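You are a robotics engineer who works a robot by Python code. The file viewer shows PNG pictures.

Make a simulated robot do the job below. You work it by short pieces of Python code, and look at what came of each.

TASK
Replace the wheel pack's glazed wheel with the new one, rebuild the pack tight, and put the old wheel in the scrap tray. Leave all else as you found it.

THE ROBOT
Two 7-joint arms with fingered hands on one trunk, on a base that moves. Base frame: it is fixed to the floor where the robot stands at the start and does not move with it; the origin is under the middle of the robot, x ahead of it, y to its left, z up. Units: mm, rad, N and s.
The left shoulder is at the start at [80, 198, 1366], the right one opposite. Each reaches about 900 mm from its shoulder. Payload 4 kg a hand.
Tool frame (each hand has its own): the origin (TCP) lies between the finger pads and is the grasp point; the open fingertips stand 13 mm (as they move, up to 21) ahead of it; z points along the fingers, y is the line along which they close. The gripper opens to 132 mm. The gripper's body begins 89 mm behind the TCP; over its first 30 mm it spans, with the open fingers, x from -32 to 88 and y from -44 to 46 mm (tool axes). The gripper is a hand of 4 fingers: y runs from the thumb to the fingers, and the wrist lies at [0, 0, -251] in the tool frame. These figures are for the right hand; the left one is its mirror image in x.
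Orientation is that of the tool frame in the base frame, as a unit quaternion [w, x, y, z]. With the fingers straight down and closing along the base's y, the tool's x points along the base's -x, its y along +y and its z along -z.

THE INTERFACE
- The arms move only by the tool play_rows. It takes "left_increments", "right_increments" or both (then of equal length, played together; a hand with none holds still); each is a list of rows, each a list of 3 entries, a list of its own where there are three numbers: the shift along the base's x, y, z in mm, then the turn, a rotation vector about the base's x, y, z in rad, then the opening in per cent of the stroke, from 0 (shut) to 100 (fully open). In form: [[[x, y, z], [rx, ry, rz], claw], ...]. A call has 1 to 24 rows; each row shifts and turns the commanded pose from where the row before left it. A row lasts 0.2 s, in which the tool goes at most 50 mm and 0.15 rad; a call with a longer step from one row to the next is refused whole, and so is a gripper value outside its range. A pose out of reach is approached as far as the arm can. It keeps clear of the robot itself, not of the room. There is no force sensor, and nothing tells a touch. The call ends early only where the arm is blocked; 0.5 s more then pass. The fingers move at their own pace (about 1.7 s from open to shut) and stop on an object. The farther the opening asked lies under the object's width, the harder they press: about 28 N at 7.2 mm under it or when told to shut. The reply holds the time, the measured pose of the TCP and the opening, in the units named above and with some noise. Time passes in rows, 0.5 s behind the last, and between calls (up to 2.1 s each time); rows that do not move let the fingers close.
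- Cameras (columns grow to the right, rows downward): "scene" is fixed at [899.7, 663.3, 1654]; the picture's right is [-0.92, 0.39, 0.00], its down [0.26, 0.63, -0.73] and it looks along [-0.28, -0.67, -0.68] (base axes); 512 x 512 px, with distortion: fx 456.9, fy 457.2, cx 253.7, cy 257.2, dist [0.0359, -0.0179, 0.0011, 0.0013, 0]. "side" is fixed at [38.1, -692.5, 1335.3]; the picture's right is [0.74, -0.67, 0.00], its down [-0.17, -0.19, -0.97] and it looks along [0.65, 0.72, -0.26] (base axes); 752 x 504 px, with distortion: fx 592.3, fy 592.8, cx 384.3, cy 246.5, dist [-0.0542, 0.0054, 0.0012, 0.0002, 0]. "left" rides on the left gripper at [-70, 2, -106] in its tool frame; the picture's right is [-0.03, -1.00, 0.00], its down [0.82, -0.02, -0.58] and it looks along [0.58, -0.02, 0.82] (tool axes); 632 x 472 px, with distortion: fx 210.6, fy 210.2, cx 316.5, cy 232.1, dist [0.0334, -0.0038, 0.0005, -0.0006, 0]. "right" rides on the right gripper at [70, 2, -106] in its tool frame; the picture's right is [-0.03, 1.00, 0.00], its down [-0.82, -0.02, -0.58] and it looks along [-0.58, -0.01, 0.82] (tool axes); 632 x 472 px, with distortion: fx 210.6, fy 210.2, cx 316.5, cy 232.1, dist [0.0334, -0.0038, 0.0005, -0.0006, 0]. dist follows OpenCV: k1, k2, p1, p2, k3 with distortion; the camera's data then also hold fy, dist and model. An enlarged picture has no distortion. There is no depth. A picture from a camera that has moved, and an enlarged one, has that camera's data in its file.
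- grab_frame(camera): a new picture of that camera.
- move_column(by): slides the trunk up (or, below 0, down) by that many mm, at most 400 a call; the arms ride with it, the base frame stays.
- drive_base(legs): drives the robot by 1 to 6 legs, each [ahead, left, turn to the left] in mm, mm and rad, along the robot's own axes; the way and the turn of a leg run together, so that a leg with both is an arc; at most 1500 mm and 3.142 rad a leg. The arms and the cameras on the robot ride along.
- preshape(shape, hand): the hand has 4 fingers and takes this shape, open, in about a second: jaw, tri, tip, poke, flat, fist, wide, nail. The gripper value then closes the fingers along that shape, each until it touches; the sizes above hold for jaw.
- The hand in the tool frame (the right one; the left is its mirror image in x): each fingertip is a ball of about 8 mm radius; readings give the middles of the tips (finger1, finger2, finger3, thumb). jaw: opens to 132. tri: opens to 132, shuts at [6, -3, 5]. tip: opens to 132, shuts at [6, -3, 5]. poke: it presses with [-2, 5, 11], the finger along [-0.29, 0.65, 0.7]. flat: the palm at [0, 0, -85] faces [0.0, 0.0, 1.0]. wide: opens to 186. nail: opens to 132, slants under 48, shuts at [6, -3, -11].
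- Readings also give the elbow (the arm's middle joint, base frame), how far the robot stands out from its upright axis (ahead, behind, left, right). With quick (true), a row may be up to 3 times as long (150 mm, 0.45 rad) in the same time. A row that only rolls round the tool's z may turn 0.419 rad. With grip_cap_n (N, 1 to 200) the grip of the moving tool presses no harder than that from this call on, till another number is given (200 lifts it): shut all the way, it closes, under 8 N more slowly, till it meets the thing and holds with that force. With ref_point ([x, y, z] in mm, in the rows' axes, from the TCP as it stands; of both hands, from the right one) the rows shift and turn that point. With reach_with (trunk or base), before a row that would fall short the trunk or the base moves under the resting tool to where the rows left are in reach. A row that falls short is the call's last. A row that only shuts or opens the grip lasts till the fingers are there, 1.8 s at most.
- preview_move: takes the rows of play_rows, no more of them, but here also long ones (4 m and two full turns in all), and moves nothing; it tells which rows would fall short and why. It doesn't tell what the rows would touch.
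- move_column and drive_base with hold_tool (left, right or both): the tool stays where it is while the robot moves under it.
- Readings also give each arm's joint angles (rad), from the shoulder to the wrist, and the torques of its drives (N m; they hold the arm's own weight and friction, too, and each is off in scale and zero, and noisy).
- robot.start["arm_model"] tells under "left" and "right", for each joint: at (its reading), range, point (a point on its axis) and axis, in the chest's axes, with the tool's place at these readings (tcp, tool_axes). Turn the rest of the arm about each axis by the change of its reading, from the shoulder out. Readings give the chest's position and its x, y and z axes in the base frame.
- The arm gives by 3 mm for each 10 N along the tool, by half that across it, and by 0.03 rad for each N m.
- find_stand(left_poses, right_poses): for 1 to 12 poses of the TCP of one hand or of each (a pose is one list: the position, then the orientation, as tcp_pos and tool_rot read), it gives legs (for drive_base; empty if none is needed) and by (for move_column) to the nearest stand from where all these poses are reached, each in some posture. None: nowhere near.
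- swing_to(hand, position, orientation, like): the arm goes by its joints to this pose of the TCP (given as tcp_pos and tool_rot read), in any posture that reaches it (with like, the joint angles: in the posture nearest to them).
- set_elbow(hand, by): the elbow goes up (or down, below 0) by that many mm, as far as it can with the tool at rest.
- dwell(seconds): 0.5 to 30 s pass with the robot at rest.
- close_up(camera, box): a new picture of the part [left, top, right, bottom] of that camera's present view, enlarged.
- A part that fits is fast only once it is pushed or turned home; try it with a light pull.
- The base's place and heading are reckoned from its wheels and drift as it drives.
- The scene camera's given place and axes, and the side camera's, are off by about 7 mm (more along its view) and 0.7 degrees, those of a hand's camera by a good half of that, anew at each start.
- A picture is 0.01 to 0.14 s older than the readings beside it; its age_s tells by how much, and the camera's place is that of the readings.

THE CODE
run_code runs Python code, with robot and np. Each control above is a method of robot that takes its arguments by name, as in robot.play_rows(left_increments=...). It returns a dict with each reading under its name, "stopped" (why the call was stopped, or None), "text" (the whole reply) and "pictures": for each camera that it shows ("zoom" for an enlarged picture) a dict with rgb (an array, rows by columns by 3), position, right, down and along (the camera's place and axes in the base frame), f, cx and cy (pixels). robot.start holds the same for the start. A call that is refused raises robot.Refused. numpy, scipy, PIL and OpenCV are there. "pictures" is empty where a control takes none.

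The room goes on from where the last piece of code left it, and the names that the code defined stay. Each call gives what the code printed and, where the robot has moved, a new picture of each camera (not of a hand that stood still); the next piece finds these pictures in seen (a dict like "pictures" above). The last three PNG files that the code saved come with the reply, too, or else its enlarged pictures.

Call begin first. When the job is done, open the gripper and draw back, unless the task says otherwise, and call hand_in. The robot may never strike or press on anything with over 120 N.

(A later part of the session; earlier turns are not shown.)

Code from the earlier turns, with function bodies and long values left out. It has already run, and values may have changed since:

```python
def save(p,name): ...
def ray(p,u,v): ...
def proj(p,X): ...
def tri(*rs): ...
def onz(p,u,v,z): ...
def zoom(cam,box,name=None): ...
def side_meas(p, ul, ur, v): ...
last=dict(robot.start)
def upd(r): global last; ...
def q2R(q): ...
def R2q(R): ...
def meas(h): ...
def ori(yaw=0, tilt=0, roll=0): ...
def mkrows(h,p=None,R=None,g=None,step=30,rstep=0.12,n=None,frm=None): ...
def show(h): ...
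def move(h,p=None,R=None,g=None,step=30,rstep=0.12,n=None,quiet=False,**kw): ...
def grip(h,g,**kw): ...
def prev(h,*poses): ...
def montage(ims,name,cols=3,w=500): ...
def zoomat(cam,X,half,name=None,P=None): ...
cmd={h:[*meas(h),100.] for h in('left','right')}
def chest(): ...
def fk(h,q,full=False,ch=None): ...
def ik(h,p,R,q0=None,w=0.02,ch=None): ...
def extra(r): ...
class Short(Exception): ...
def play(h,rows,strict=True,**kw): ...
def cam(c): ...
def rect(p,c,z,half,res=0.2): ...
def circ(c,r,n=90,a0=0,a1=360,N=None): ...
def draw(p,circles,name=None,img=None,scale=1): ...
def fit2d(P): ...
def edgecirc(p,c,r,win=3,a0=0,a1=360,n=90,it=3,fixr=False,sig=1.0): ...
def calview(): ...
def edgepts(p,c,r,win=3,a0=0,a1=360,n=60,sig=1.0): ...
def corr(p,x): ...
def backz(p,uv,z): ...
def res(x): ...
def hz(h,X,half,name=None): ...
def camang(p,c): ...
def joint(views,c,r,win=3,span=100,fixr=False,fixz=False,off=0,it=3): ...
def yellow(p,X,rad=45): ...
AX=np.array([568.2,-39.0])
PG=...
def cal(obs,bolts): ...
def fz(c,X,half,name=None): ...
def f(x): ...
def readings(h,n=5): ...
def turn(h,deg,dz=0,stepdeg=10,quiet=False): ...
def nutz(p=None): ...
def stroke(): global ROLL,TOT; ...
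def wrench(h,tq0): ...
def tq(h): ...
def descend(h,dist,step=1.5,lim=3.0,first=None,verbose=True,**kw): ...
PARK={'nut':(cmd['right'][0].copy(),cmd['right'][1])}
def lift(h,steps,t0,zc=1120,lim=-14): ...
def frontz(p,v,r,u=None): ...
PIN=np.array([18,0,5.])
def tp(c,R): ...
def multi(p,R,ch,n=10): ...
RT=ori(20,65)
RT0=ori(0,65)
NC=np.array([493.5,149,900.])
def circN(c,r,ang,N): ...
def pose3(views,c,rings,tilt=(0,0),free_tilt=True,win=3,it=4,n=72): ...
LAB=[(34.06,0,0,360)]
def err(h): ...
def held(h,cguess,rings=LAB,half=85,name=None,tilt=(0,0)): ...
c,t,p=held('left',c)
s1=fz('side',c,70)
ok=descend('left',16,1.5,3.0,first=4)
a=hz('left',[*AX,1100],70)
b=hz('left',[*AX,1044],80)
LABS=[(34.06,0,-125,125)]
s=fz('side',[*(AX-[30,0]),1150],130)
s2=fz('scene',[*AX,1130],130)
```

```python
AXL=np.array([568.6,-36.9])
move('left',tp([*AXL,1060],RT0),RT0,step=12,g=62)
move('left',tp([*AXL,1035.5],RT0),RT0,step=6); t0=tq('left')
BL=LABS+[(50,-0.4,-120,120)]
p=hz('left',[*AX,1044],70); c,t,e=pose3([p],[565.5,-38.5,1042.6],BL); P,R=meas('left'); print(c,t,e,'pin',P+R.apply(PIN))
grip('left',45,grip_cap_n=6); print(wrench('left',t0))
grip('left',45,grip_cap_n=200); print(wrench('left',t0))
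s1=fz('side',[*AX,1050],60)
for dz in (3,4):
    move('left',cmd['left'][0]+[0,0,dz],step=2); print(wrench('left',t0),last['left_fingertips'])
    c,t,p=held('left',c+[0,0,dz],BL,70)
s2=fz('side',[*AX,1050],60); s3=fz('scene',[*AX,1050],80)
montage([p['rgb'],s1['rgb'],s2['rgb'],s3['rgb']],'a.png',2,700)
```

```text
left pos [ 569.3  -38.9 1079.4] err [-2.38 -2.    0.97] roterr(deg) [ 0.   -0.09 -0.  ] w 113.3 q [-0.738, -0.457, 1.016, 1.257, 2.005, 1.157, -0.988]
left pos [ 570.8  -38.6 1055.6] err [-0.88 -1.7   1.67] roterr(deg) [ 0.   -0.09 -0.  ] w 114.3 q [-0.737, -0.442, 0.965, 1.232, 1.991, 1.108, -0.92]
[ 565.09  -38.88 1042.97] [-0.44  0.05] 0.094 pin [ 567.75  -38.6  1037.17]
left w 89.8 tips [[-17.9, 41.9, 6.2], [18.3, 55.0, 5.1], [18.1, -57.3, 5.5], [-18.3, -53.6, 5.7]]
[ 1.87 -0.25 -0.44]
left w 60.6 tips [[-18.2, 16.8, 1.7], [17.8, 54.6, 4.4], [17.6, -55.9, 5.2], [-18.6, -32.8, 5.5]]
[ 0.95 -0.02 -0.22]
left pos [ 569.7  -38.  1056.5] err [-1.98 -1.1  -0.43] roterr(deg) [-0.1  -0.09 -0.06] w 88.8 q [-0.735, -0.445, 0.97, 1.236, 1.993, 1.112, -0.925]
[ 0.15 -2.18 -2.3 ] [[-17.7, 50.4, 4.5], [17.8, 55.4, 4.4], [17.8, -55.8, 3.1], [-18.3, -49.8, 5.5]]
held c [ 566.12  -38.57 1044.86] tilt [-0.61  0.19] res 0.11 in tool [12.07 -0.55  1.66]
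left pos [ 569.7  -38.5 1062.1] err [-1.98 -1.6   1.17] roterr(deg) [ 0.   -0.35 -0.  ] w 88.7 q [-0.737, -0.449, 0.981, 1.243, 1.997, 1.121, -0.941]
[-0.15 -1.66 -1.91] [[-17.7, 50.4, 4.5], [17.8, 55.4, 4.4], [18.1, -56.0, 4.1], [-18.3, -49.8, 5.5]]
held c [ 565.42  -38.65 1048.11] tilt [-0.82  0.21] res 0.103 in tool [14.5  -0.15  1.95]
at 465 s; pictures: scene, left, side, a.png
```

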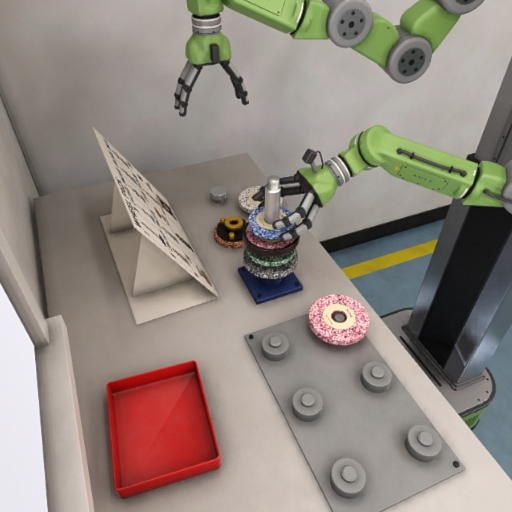

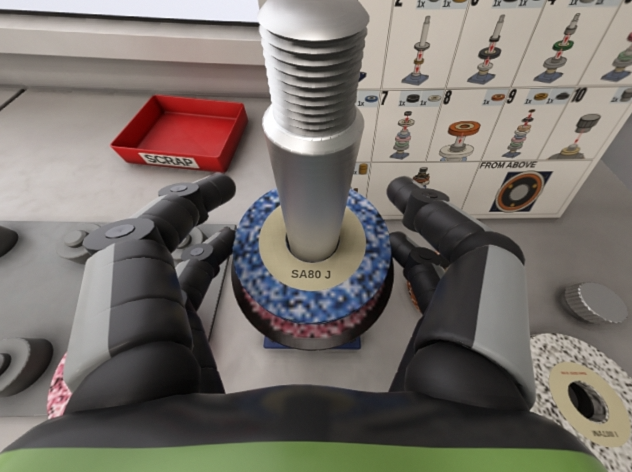

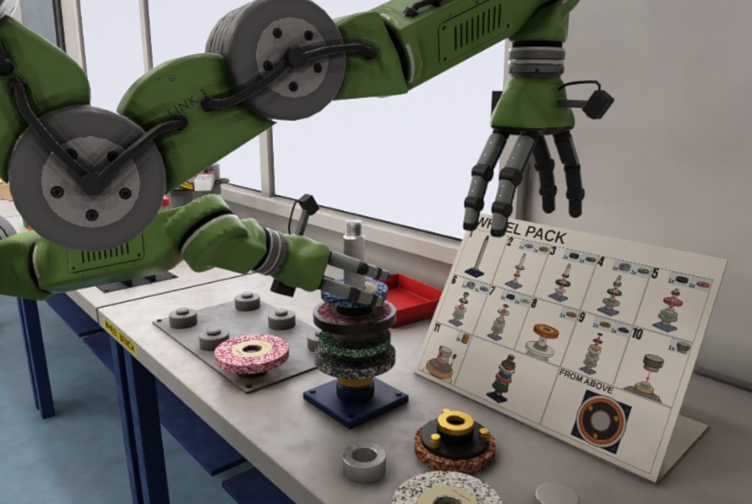

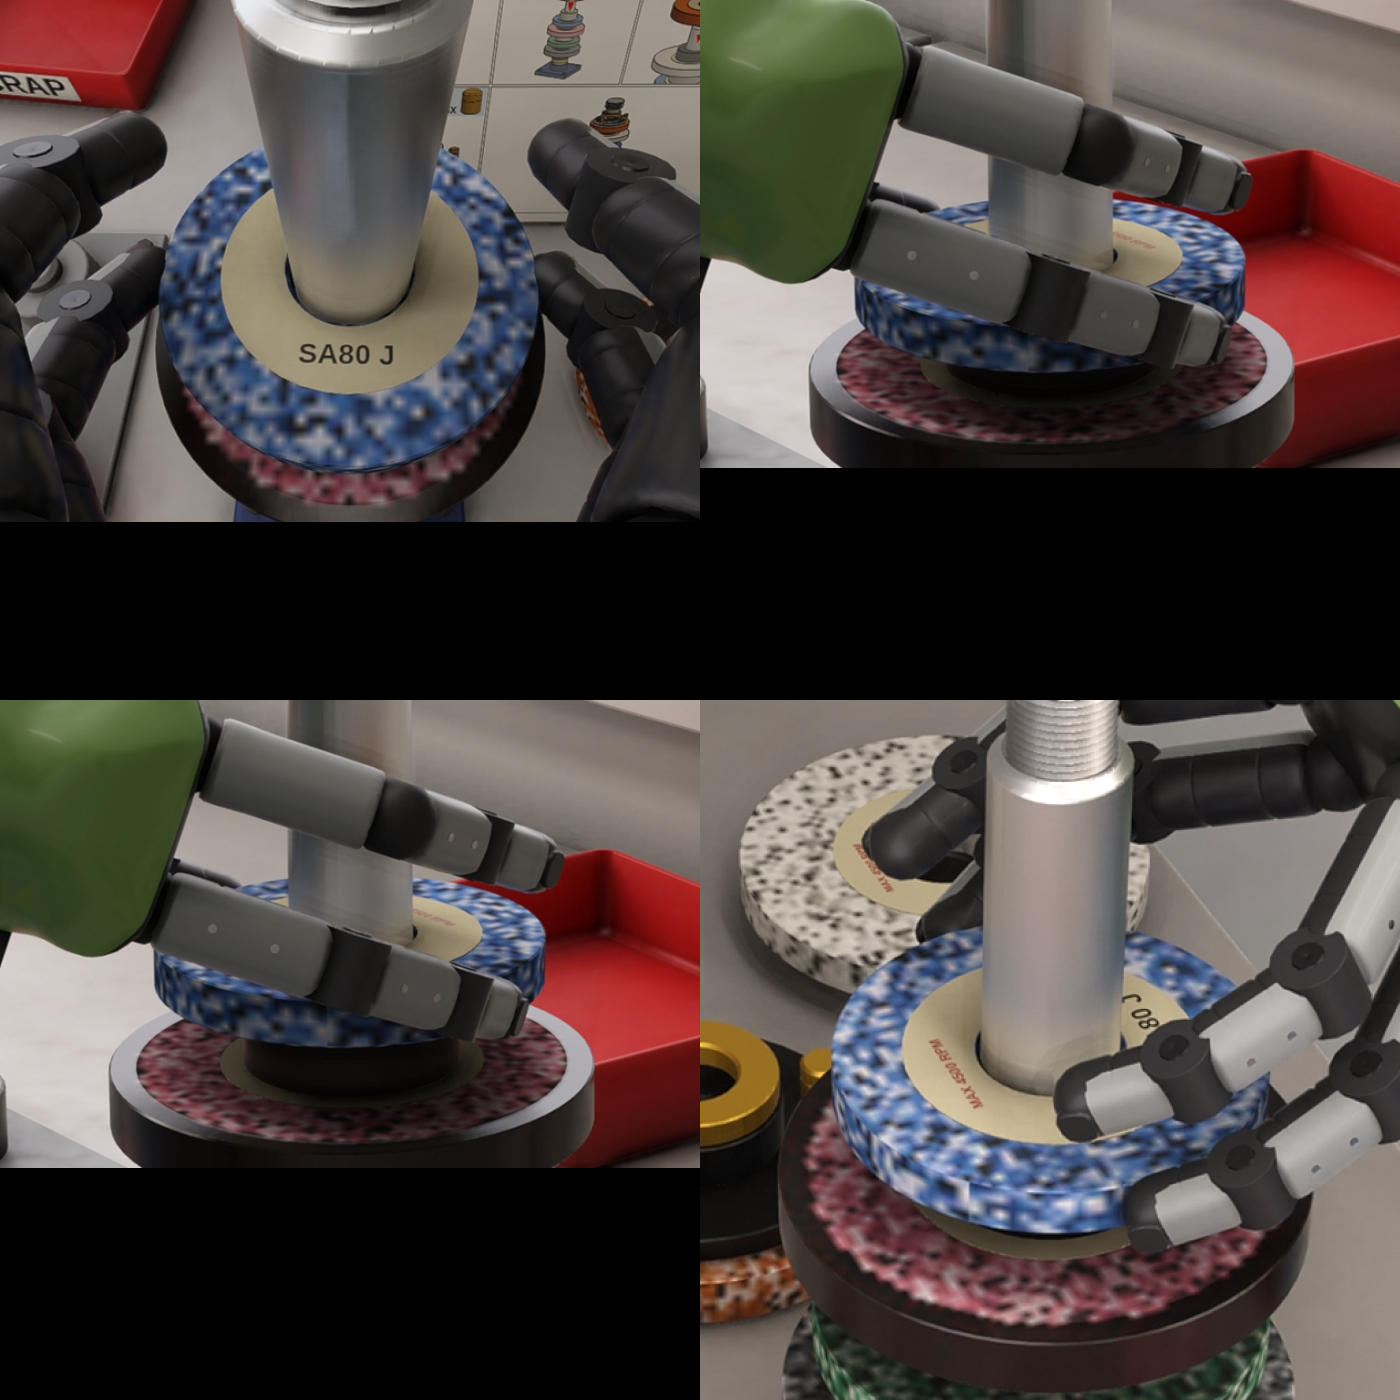

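```python
def lift2(h,steps,t0,c,rings,lim=-10,half=70):
    for dz in steps:
        move(h,cmd[h][0]+[0,0,dz],step=3 if dz<11 else 4,quiet=True); F=wrench(h,t0)
        print(cmd[h][0],meas(h)[0],F.round(1),last[h+'_grip_width'])
        c,t,p=held(h,c+[0,0,dz],rings,half)
        if F[2]<lim or np.abs(t).max()>4: print('stop'); return False,c,p
    return True,c,p
ok,c,p=lift2('left',(8,12,16,20,20,20,20,20),t0,c,BL)
s2=fz('side',[*AX,1160],60); s3=fz('scene',[*AX,1160],80)
montage([p['rgb'],s2['rgb'],s3['rgb']],'a.png',3,600)
```

```text
[ 571.68  -36.9  1068.93] [ 569.9  -39.  1069.5] [ 0.9 -2.5 -2.7] 88.6
held c [ 565.69  -37.71 1057.06] tilt [-0.71  0.05] res 0.102 in tool [13.05  1.31  1.43]
[ 571.68  -36.9  1080.93] [ 569.7  -38.7 1081.4] [-0.1 -2.3 -2.4] 88.5
held c [ 565.21  -39.17 1068.42] tilt [-0.71  0.48] res 0.096 in tool [13.67 -0.47  1.4 ]
[ 571.68  -36.9  1096.93] [ 568.3  -38.  1098.6] [ 0.5 -1.1 -2.1] 88.6
held c [ 565.47  -37.36 1085.65] tilt [-0.54  0.24] res 0.1 in tool [12.94  0.64  2.86]
[ 571.68  -36.9  1116.93] [ 570.1  -38.7 1118.7] [-2.2  0.1 -1.7] 88.6
held c [ 567.2   -38.55 1104.54] tilt [-0.54  0.18] res 0.086 in tool [14.06  0.15  3.33]
[ 571.68  -36.9  1136.93] [ 569.5  -39.5 1138.2] [-1.8 -0.6 -2.3] 88.6
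held c [ 567.33  -38.78 1125.18] tilt [-0.63  0.07] res 0.092 in tool [12.72  0.72  3.52]
[ 571.68  -36.9  1156.93] [ 571.5  -38.1 1156.6] [ 2.5 -0.2 -2.4] 88.6
held c [ 566.21  -39.06 1144.38] tilt [-0.49  0.7 ] res 0.095 in tool [13.31 -0.96  0.35]
[ 571.68  -36.9  1176.93] [ 569.4  -40.5 1178.8] [-3.4  1.3 -0.7] 88.6
held c [ 566.21  -38.23 1163.98] tilt [-0.42  0.65] res 0.084 in tool [14.79  2.27  3.32]
[ 571.68  -36.9  1196.93] [ 570.8  -39.2 1198.6] [ 0.1  0.5 -2.1] 88.6
held c [ 567.61  -37.5  1184.48] tilt [-0.27  0.66] res 0.101 in tool [14.15  1.7   3.06]
at 475 s; pictures: scene, left, side, a.png
```

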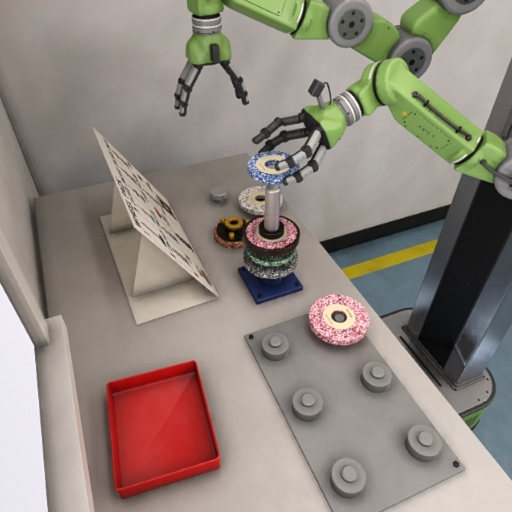

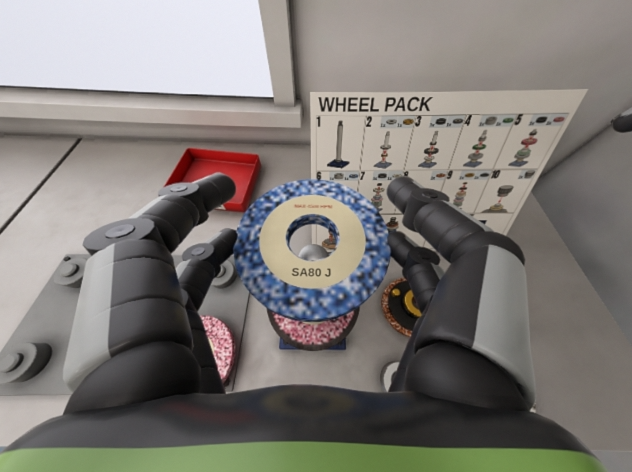

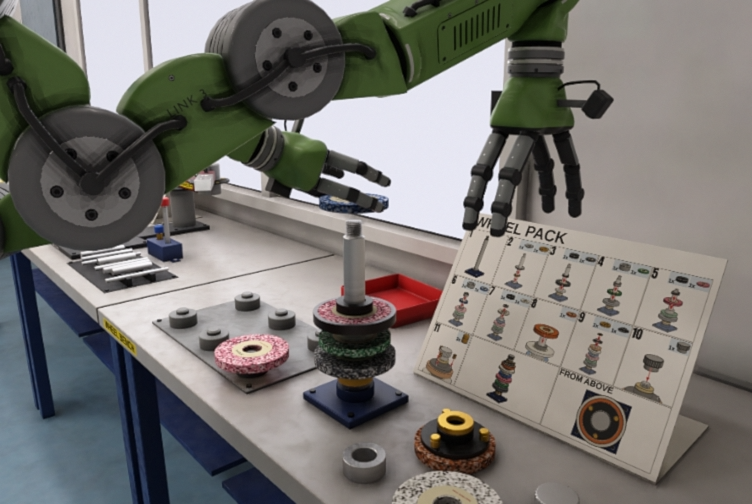

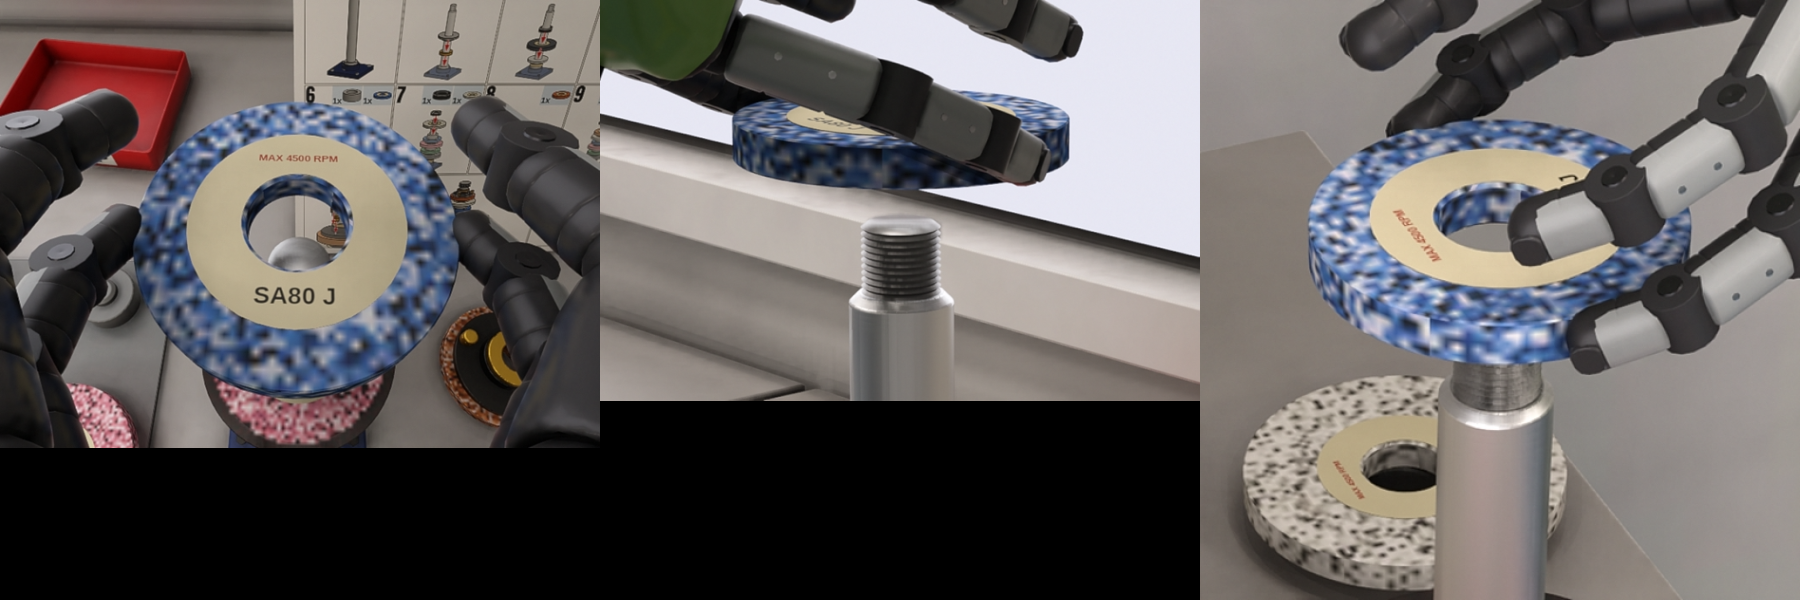

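```python
print(prev('left',(tp([570,140,1185],RT0),RT0),(tp([640,170,1080],RT),RT),(tp(PG['P1']+[0,0,40],RT),RT),(tp(PG['P1']+[0,0,6],RT),RT)))
move('left',tp([568,-37,1186],RT0),RT0,step=5)
move('left',tp([570,150,1185],RT0),RT0,step=20); move('left',tp([640,175,1080],RT),RT,step=20,rstep=0.06); move('left',tp(PG['P1']+[2,2,35],RT),RT,step=15)
def heldT(h,ct,rings=LAB,half=70,name=None):
    P,R=meas(h); return held(h,P+R.apply(ct),rings,half,name)
c,t,p=heldT('left',[13.5,0.7,2.5],LAB+[(50,-.4,-120,120)])
s3=fz('scene',PG['P1']+[0,0,25],70); print(pose3([s3],c+[1.5,0,1],[(34.06,0,0,360)],free_tilt=False))
s2=fz('side',PG['P1']+[0,0,25],60)
montage([p['rgb'],s2['rgb'],draw(s3,[(PG['P1'],28)])],'a.png',3,600)
```

```text
every row is in reach
left fingertips at the last pose, as now bent (base frame): [[639.0, 202.0, 932.0], [623.0, 200.0, 899.0], [661.0, 98.0, 900.0], [674.0, 108.0, 932.0]]
left pos [ 568.4  -39.2 1204.6] err [-2.68 -2.2   0.17] roterr(deg) [-0.   -0.25 -0.  ] w 88.6 q [-0.74, -0.463, 1.274, 1.319, 2.016, 1.442, -1.33]
left pos [ 571.9  149.5 1203.7] err [-1.18 -0.5   0.27] roterr(deg) [-0.13  0.   -0.22] w 88.6 q [-0.178, -0.794, 1.283, 1.672, 2.621, 1.216, -1.733]
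left pos [ 640.4  174.7 1100.2] err [-2.49 -1.35  1.77] roterr(deg) [-0.15  0.11  0.13] w 88.6 q [-0.284, -0.412, 1.012, 1.285, 2.124, 1.136, -1.126]
left pos [647.9 152.9 945.4] err [-0.49 -1.65 -0.03] roterr(deg) [-0.09  0.12  0.04] w 88.6 q [-0.337, -0.199, 0.63, 1.047, 1.899, 0.86, -0.588]
held c [644.36 152.29 931.63] tilt [-1.05  0.8 ] res 0.145 in tool [13.96  0.65  2.65]
(array([647.96, 156.35, 938.27]), array([0., 0.]), 0.184)
at 483 s; pictures: scene, left, side, a.png
```

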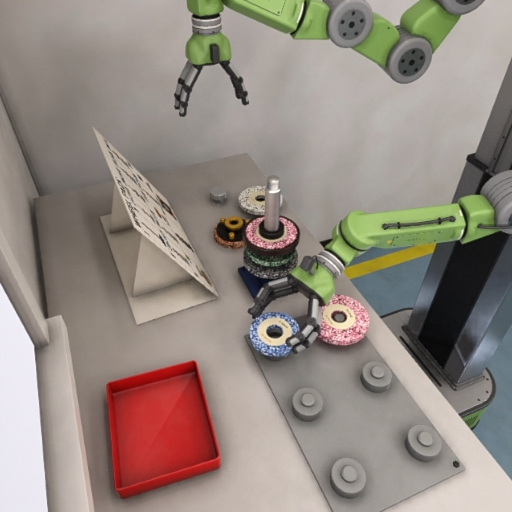

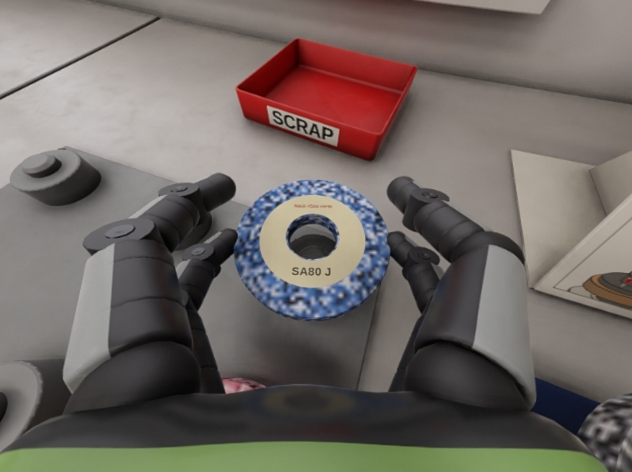

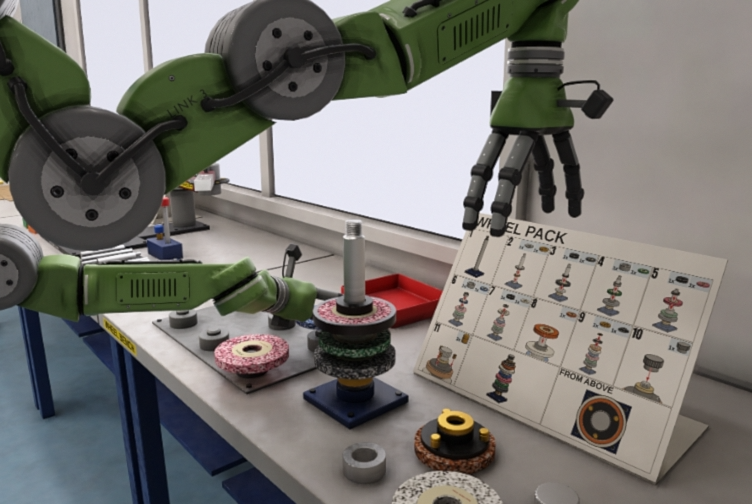

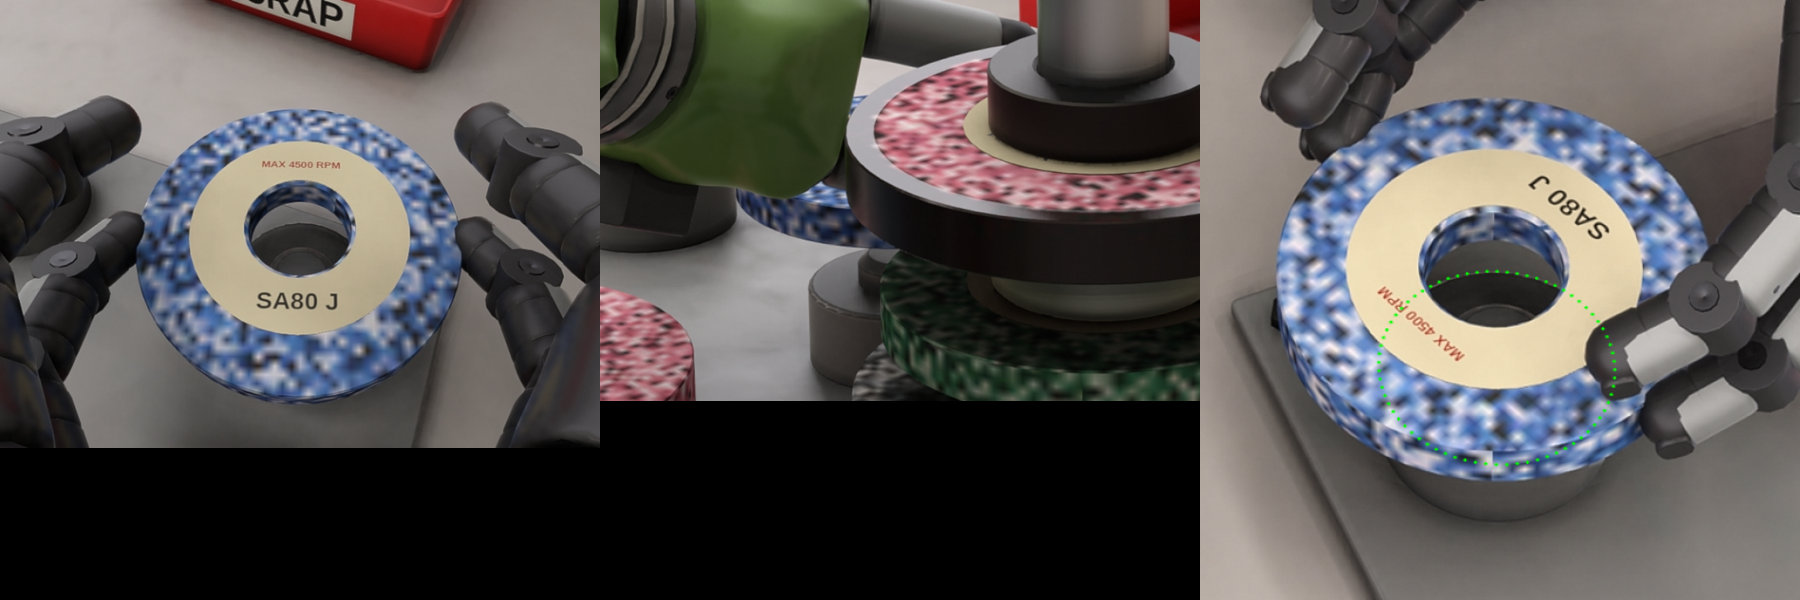

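```python
move('left',cmd['left'][0]+[-2.5,-1.2,-16],step=4)
ok=descend('left',18,1.5,3.0,first=3); print(ok)
c,t,p=heldT('left',[13.5,0.7,2.5],LAB)
if ok and c[2]<905.5:
    move('left',cmd['left'][0]+[0,0,0.8],quiet=True)
    PARK['blue']=(cmd['left'][0].copy(),cmd['left'][1])
    grip('left',62)
    move('left',cmd['left'][0]+[0,0,40],step=10)
    p=hz('left',PG['P1']+[0,0,12],70,'a.png'); print(pose3([p],c,LAB))
```

```text
left pos [644.7 152.7 930.8] err [-1.19 -0.65  1.37] roterr(deg) [-0.09  0.12  0.04] w 88.6 q [-0.34, -0.176, 0.588, 1.025, 1.864, 0.84, -0.525]
z 924.9 err [-0.69 -1.45  0.37] F [ 0.1 -0.1 -0.2]
z 923.4 err [-0.89 -0.75  2.17] F [ 0.3  0.1 -0.3]
z 921.9 err [-1.09 -1.15  0.67] F [ 2.6  0.4 -1.4]
z 920.4 err [-1.59 -1.45  0.77] F [ 0.6  0.2 -0.4]
z 918.9 err [-1.79 -1.85  1.37] F [ 0.6  0.2 -0. ]
z 917.4 err [-0.99 -2.85 -0.03] F [-0.6 -0.3  0.6]
z 915.9 err [-1.49 -0.95  2.07] F [ 0.4 -0.1  0.9]
z 914.4 err [-1.39 -1.05  3.37] F [0.3 1.  3.2]
True
held c [641.69 152.15 904.59] tilt [-0.3  -0.16] res 0.078 in tool [13.11  0.83  3.16]
left w 111.1 tips [[-17.8, 64.8, 4.9], [17.6, 56.0, 8.1], [18.1, -54.8, 8.2], [-18.0, -65.5, 6.5]]
left pos [643.5 152.5 956.9] err [-2.39 -0.85  1.67] roterr(deg) [-0.1   0.02 -0.13] w 113.8 q [-0.34, -0.229, 0.667, 1.07, 1.92, 0.883, -0.63]
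(array([645.37, 151.99, 903.95]), array([-0.37, -0.22]), 0.074)
at 492 s; pictures: scene, left, side, a.png
```

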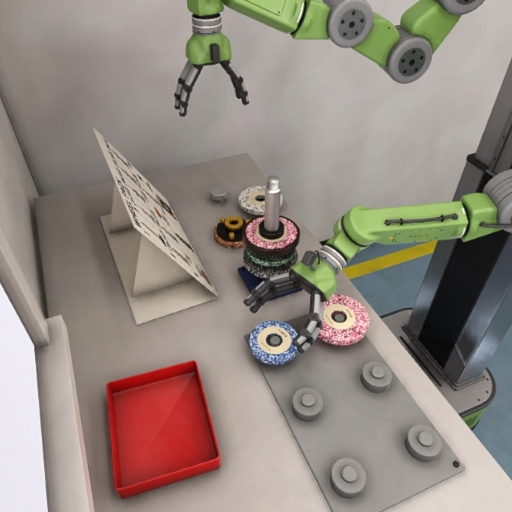

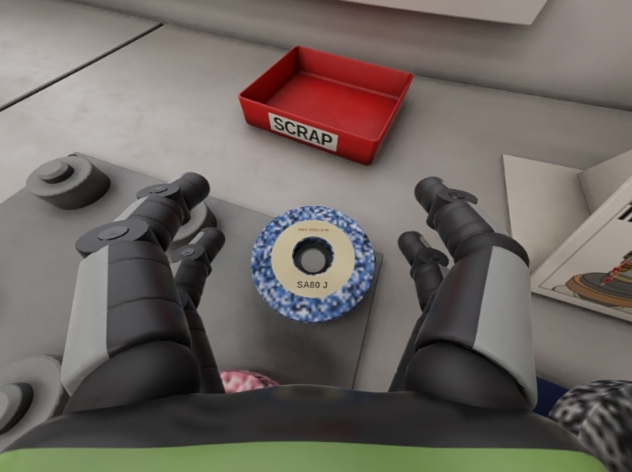

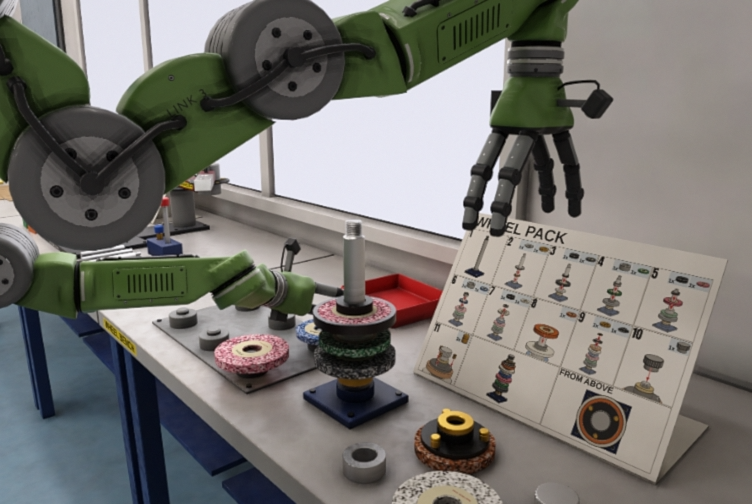

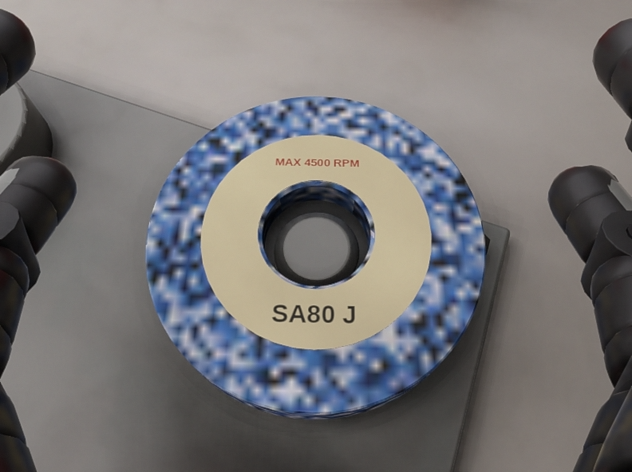

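```python
move('left',tp([640,175,1080],RT),RT,step=20); move('left',tp([570,150,1185],RT0),RT0,step=25,rstep=0.08)
upd(robot.preshape(shape='jaw',hand='left')); grip('left',58)
move('left',tp([*AXL,1185],RT0),RT0); move('left',tp([*AXL,1060],RT0),RT0,step=15)
a=hz('left',[*AX,1025],70); print(pose3([a],[565.5,-38.5,1014.5],[(34.06,0,-80,80),(62.5,-0.5,-130,130)],free_tilt=False))
move('left',tp([*AXL,1034],RT0),RT0,step=6)
ok=descend('left',9,1.5,3.0,first=3); print(ok); t0=tq('left')
P,R=meas('left'); print('pin',P+R.apply(PIN))
b=hz('left',[*AX,1025],60); s1=fz('side',[*AX,1030],45); s3=fz('scene',[*AX,1030],70)
montage([a['rgb'],b['rgb'],s1['rgb'],s3['rgb']],'a.png',2,700)
```

```text
left pos [ 639.   174.1 1099.9] err [-3.89 -1.95  1.47] roterr(deg) [-0.23  0.16 -0.19] w 113.8 q [-0.284, -0.421, 1.021, 1.283, 2.128, 1.136, -1.127]
left pos [ 572.   148.3 1204.6] err [-1.08 -1.7   1.17] roterr(deg) [-0.06  0.07  0.1 ] w 113.8 q [-0.187, -0.791, 1.293, 1.66, 2.606, 1.223, -1.726]
left w 77.1 tips [[-18.5, 45.2, 4.9], [18.0, 45.3, 4.6], [18.1, -44.8, 5.5], [-18.0, -47.5, 5.3]]
left pos [ 569.3  -39.6 1204.5] err [-2.38 -2.7   1.07] roterr(deg) [-0.03  0.07  0.25] w 76.7 q [-0.74, -0.45, 1.264, 1.323, 2.012, 1.454, -1.335]
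left pos [ 569.   -39.  1079.6] err [-2.68 -2.1   1.17] roterr(deg) [-0.12  0.16  0.19] w 76.7 q [-0.74, -0.445, 1.0, 1.271, 2.004, 1.175, -1.0]
(array([ 566.59,  -38.45, 1014.36]), array([0., 0.]), 0.083)
left pos [ 569.1  -39.6 1052.9] err [-2.58 -2.7   0.47] roterr(deg) [-0.06  0.16  0.1 ] w 76.7 q [-0.74, -0.429, 0.944, 1.244, 1.99, 1.121, -0.925]
z 1047.9 err [-2.38 -1.4   1.97] F [-2.7  0.6  1.2]
z 1046.4 err [-1.38 -3.3   0.07] F [-1.3  0.2  0.5]
z 1044.9 err [-1.98 -1.6   0.57] F [-0.7  0.   0.4]
z 1043.4 err [-1.28 -3.    1.37] F [-1.4  0.4  0.4]
False
pin [ 567.27  -39.93 1026.38]
at 507 s; pictures: scene, left, side, a.png
```

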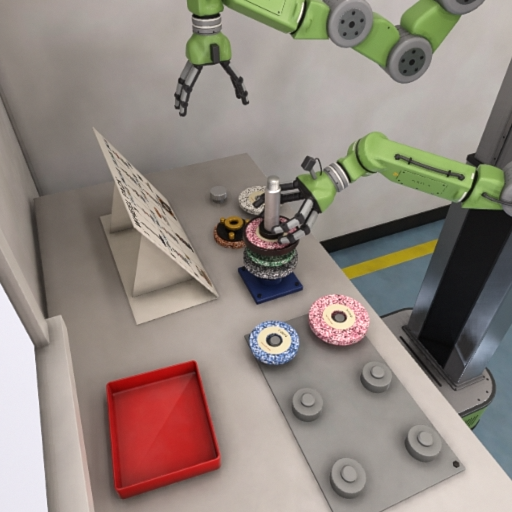

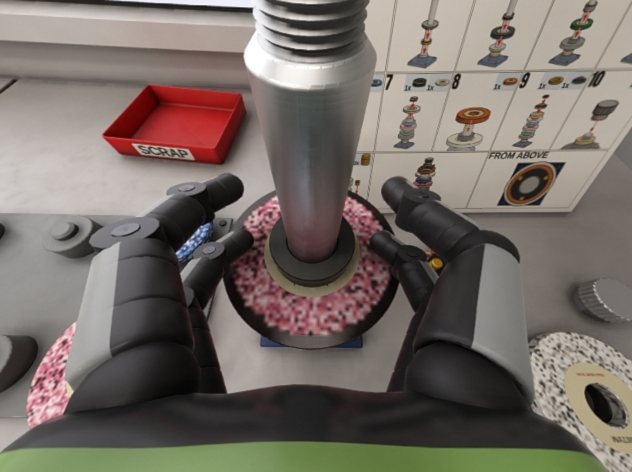

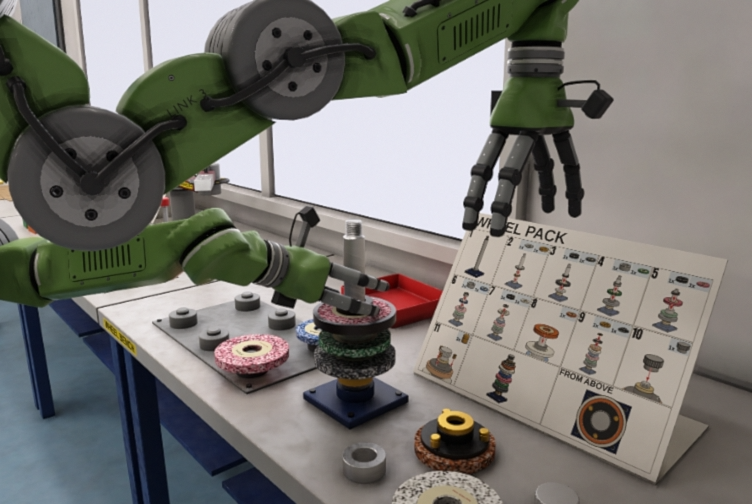

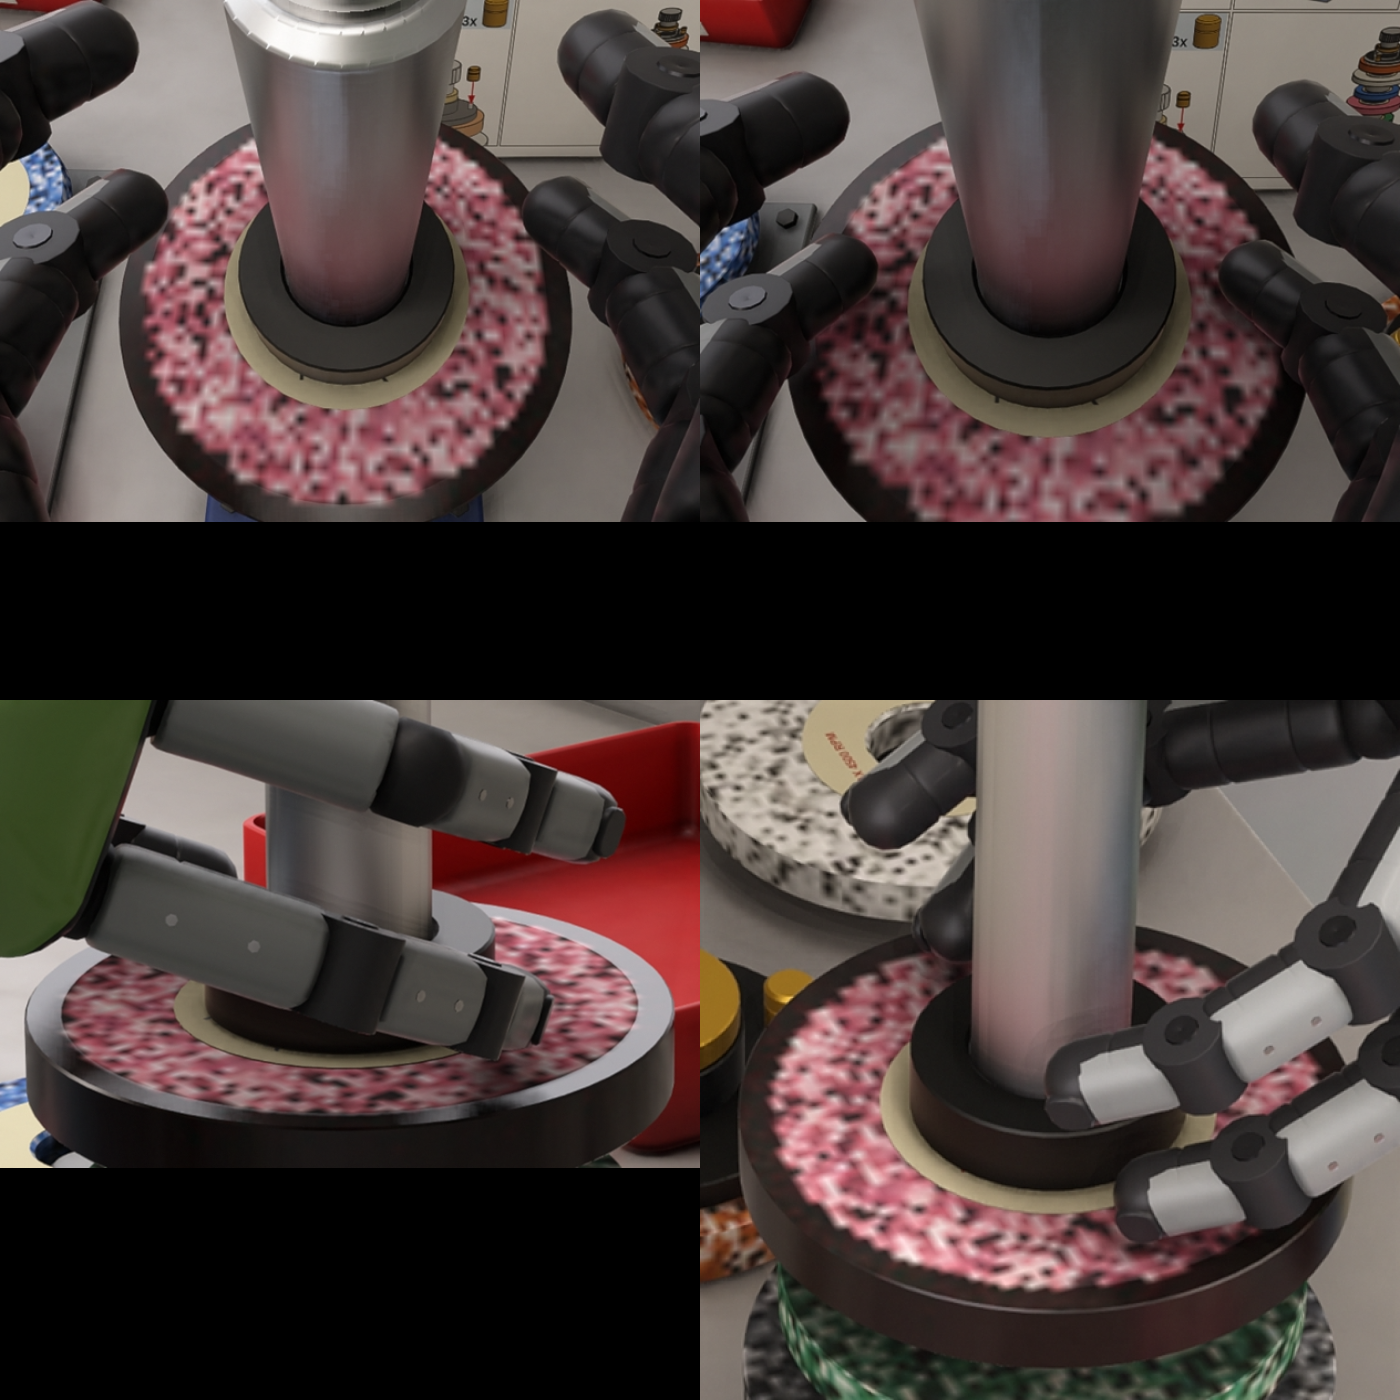

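```python
move('left',cmd['left'][0]+[-1,0.4,0.3],quiet=True); t0=tq('left')
grip('left',33,grip_cap_n=200); print(wrench('left',t0))
upd(robot.dwell(seconds=1.5)); print(last['left_fingertips'],wrench('left',t0))
a=hz('left',[*AX,1030],50)
move('left',cmd['left'][0]+[0,0,6],step=2); print(wrench('left',t0),last['left_fingertips'])
b=hz('left',[*AX,1036],50); s1=fz('side',[*AX,1035],45); s3=fz('scene',[*AX,1035],70)
montage([a['rgb'],b['rgb'],s1['rgb'],s3['rgb']],'a.png',2,700)
```

```text
left w 46.9 tips [[-18.2, 31.9, 6.2], [18.0, 33.5, 5.5], [17.7, -33.6, 6.4], [-17.7, -31.3, 5.5]]
[-3.    0.87  1.07]
[[-18.1, 30.8, 5.5], [18.6, 33.2, 5.8], [17.1, -32.7, 5.6], [-18.5, -30.9, 5.4]] [-1.06 -0.77  0.62]
left pos [ 568.5  -39.2 1051.6] err [-2.18 -2.7   1.87] roterr(deg) [-0.06  0.16  0.1 ] w 45.2 q [-0.74, -0.429, 0.939, 1.244, 1.988, 1.115, -0.916]
[-2.01 -0.85 -1.65] [[-18.1, 30.8, 5.5], [18.6, 33.2, 5.8], [17.1, -32.7, 5.6], [-18.5, -30.9, 5.4]]
at 512 s; pictures: scene, left, side, a.png
```

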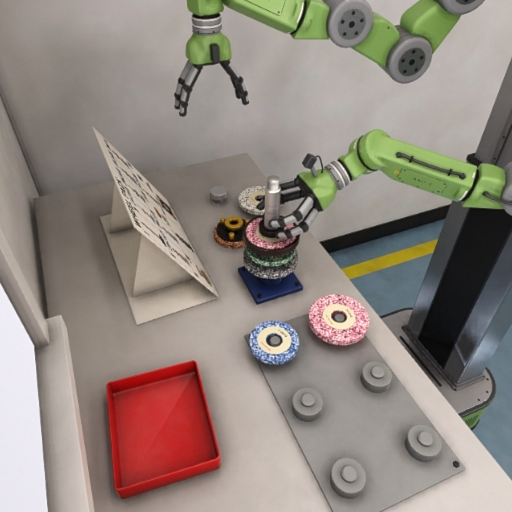

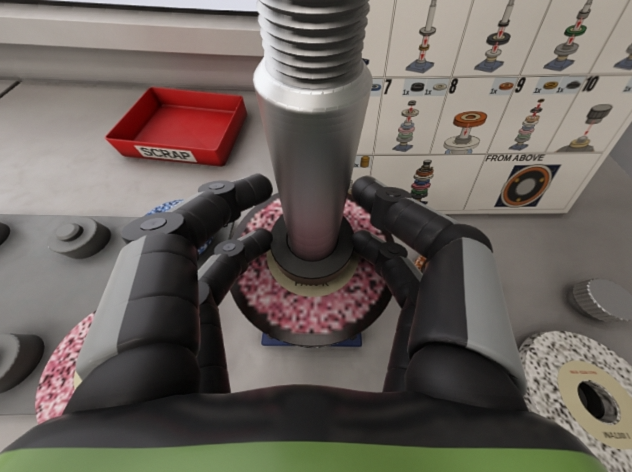

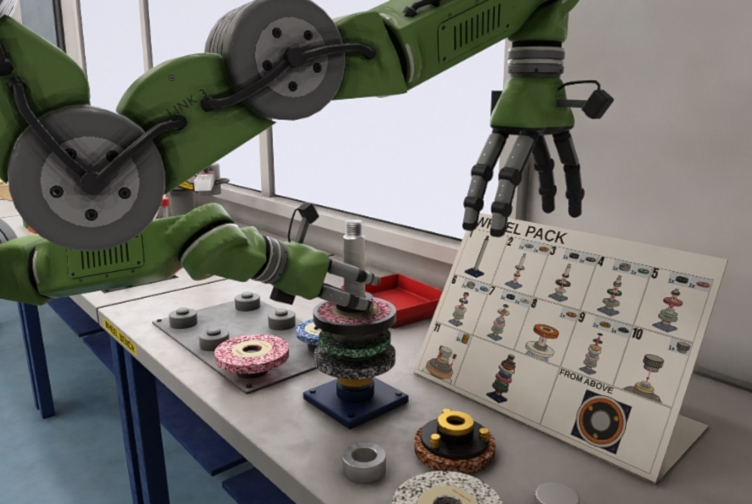

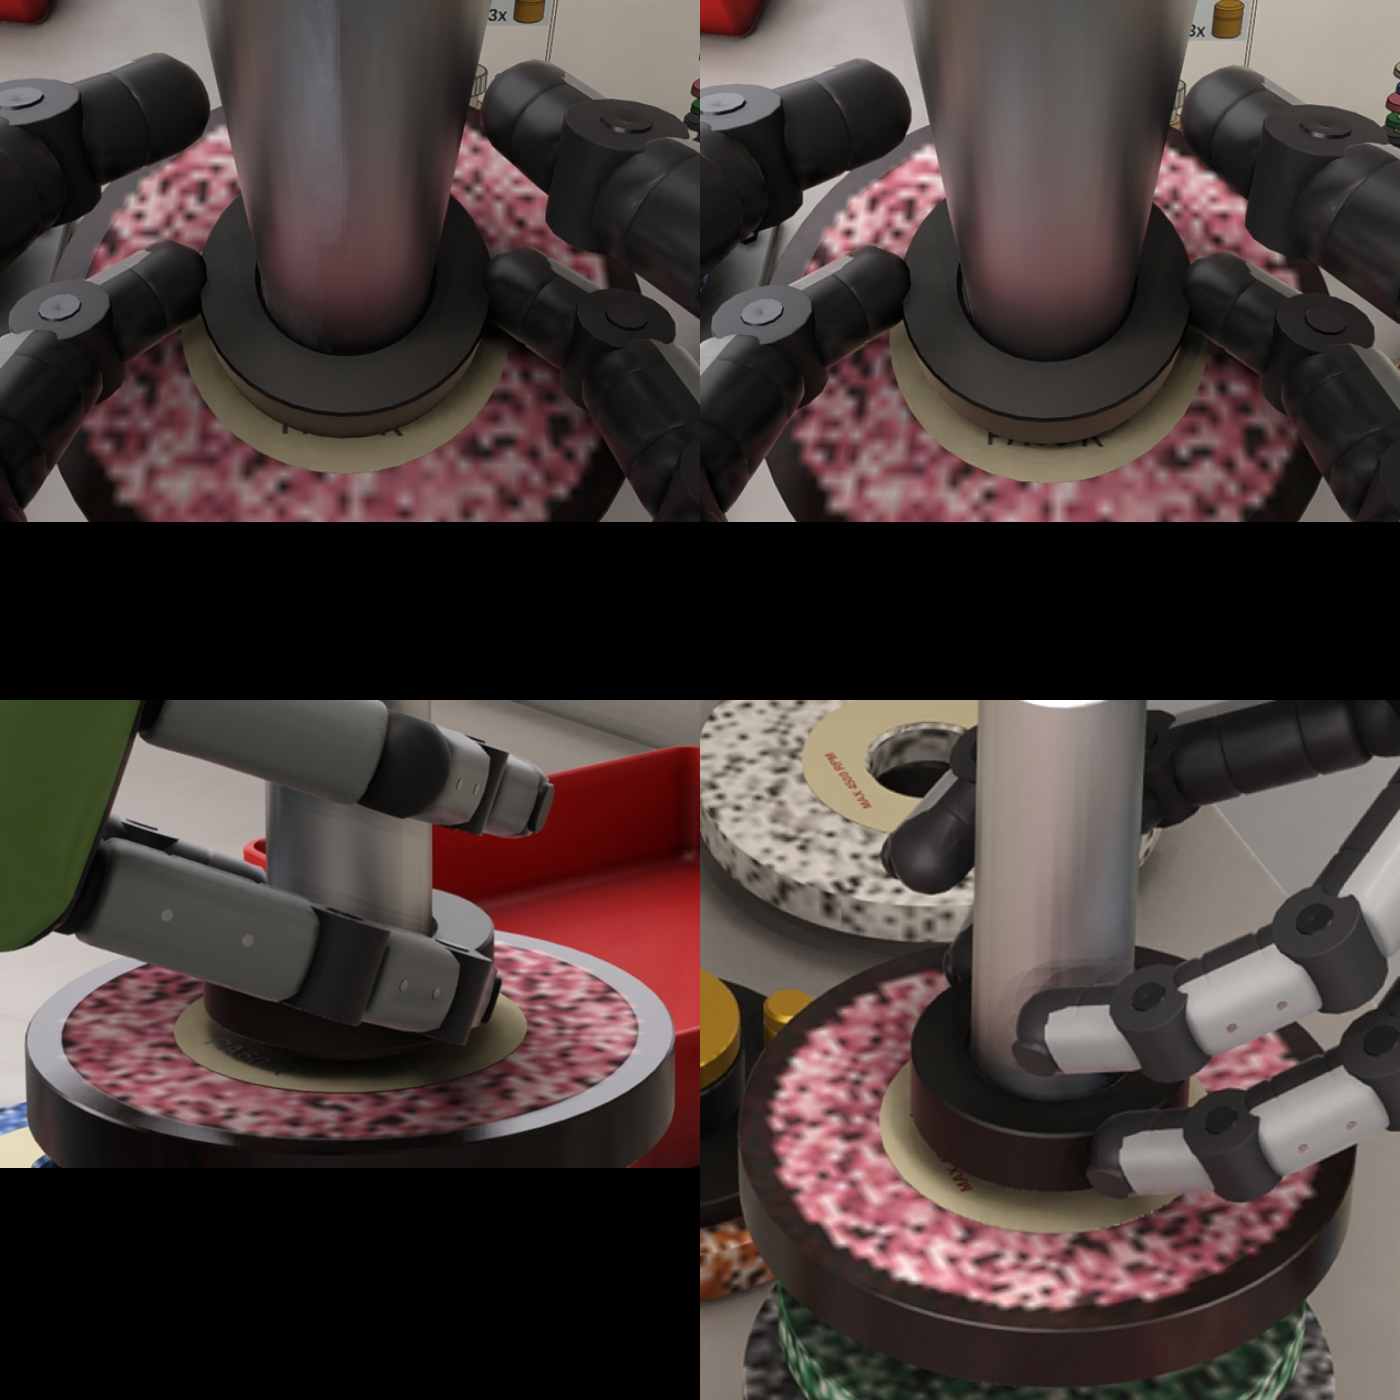

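```python
ok=lift('left',(8,16,25,25,25,20,20,10),t0,lim=-9)
P,R=meas('left'); pin=P+R.apply(PIN); print(pin)
SP=[(27.4,0,-60,60),(27.4,0,120,240),(17,0,0,360)]
b=hz('left',pin,45); s1=fz('side',[*AX,1165],40); s3=fz('scene',[*AX,1165],70)
c,t,e=pose3([b],pin+[-1,0,4],SP,free_tilt=False); print(c,t,e)
montage([draw(b,[(c,27.4),(c,17)]),s1['rgb'],s3['rgb']],'a.png',3,620)
```

```text
[ 570.68  -36.5  1057.73] [ 567.1  -40.  1058.2] [-3.7 -0.5 -1. ] 45.2
[ 570.68  -36.5  1073.73] [ 568.2  -38.7 1075.1] [-3.2 -1.3 -1.5] 45.0
[ 570.68  -36.5  1098.73] [ 568.9  -38.1 1098.4] [-1.6 -1.4 -2.5] 44.3
[ 570.68  -36.5  1123.73] [ 566.9  -38.5 1126.2] [-6.1  0.2 -0.6] 44.3
[ 570.68  -36.5  1148.73] [ 568.5  -38.9 1148.7] [-3.5  0.3 -1.8] 44.6
[ 570.68  -36.5  1168.73] [ 569.   -38.2 1170.7] [-3.4  1.6 -1.4] 44.6
[ 570.68  -36.5  1188.73] [ 569.5  -40.4 1190.2] [-3.5  1.4 -1.3] 44.6
[ 570.68  -36.5  1198.73] [ 569.4  -39.2 1200.2] [-2.6  1.4 -1.9] 44.6
[ 566.3   -39.22 1181.78]
[ 566.37  -38.78 1184.18] [0. 0.] 0.148
at 522 s; pictures: scene, left, side, a.png
```

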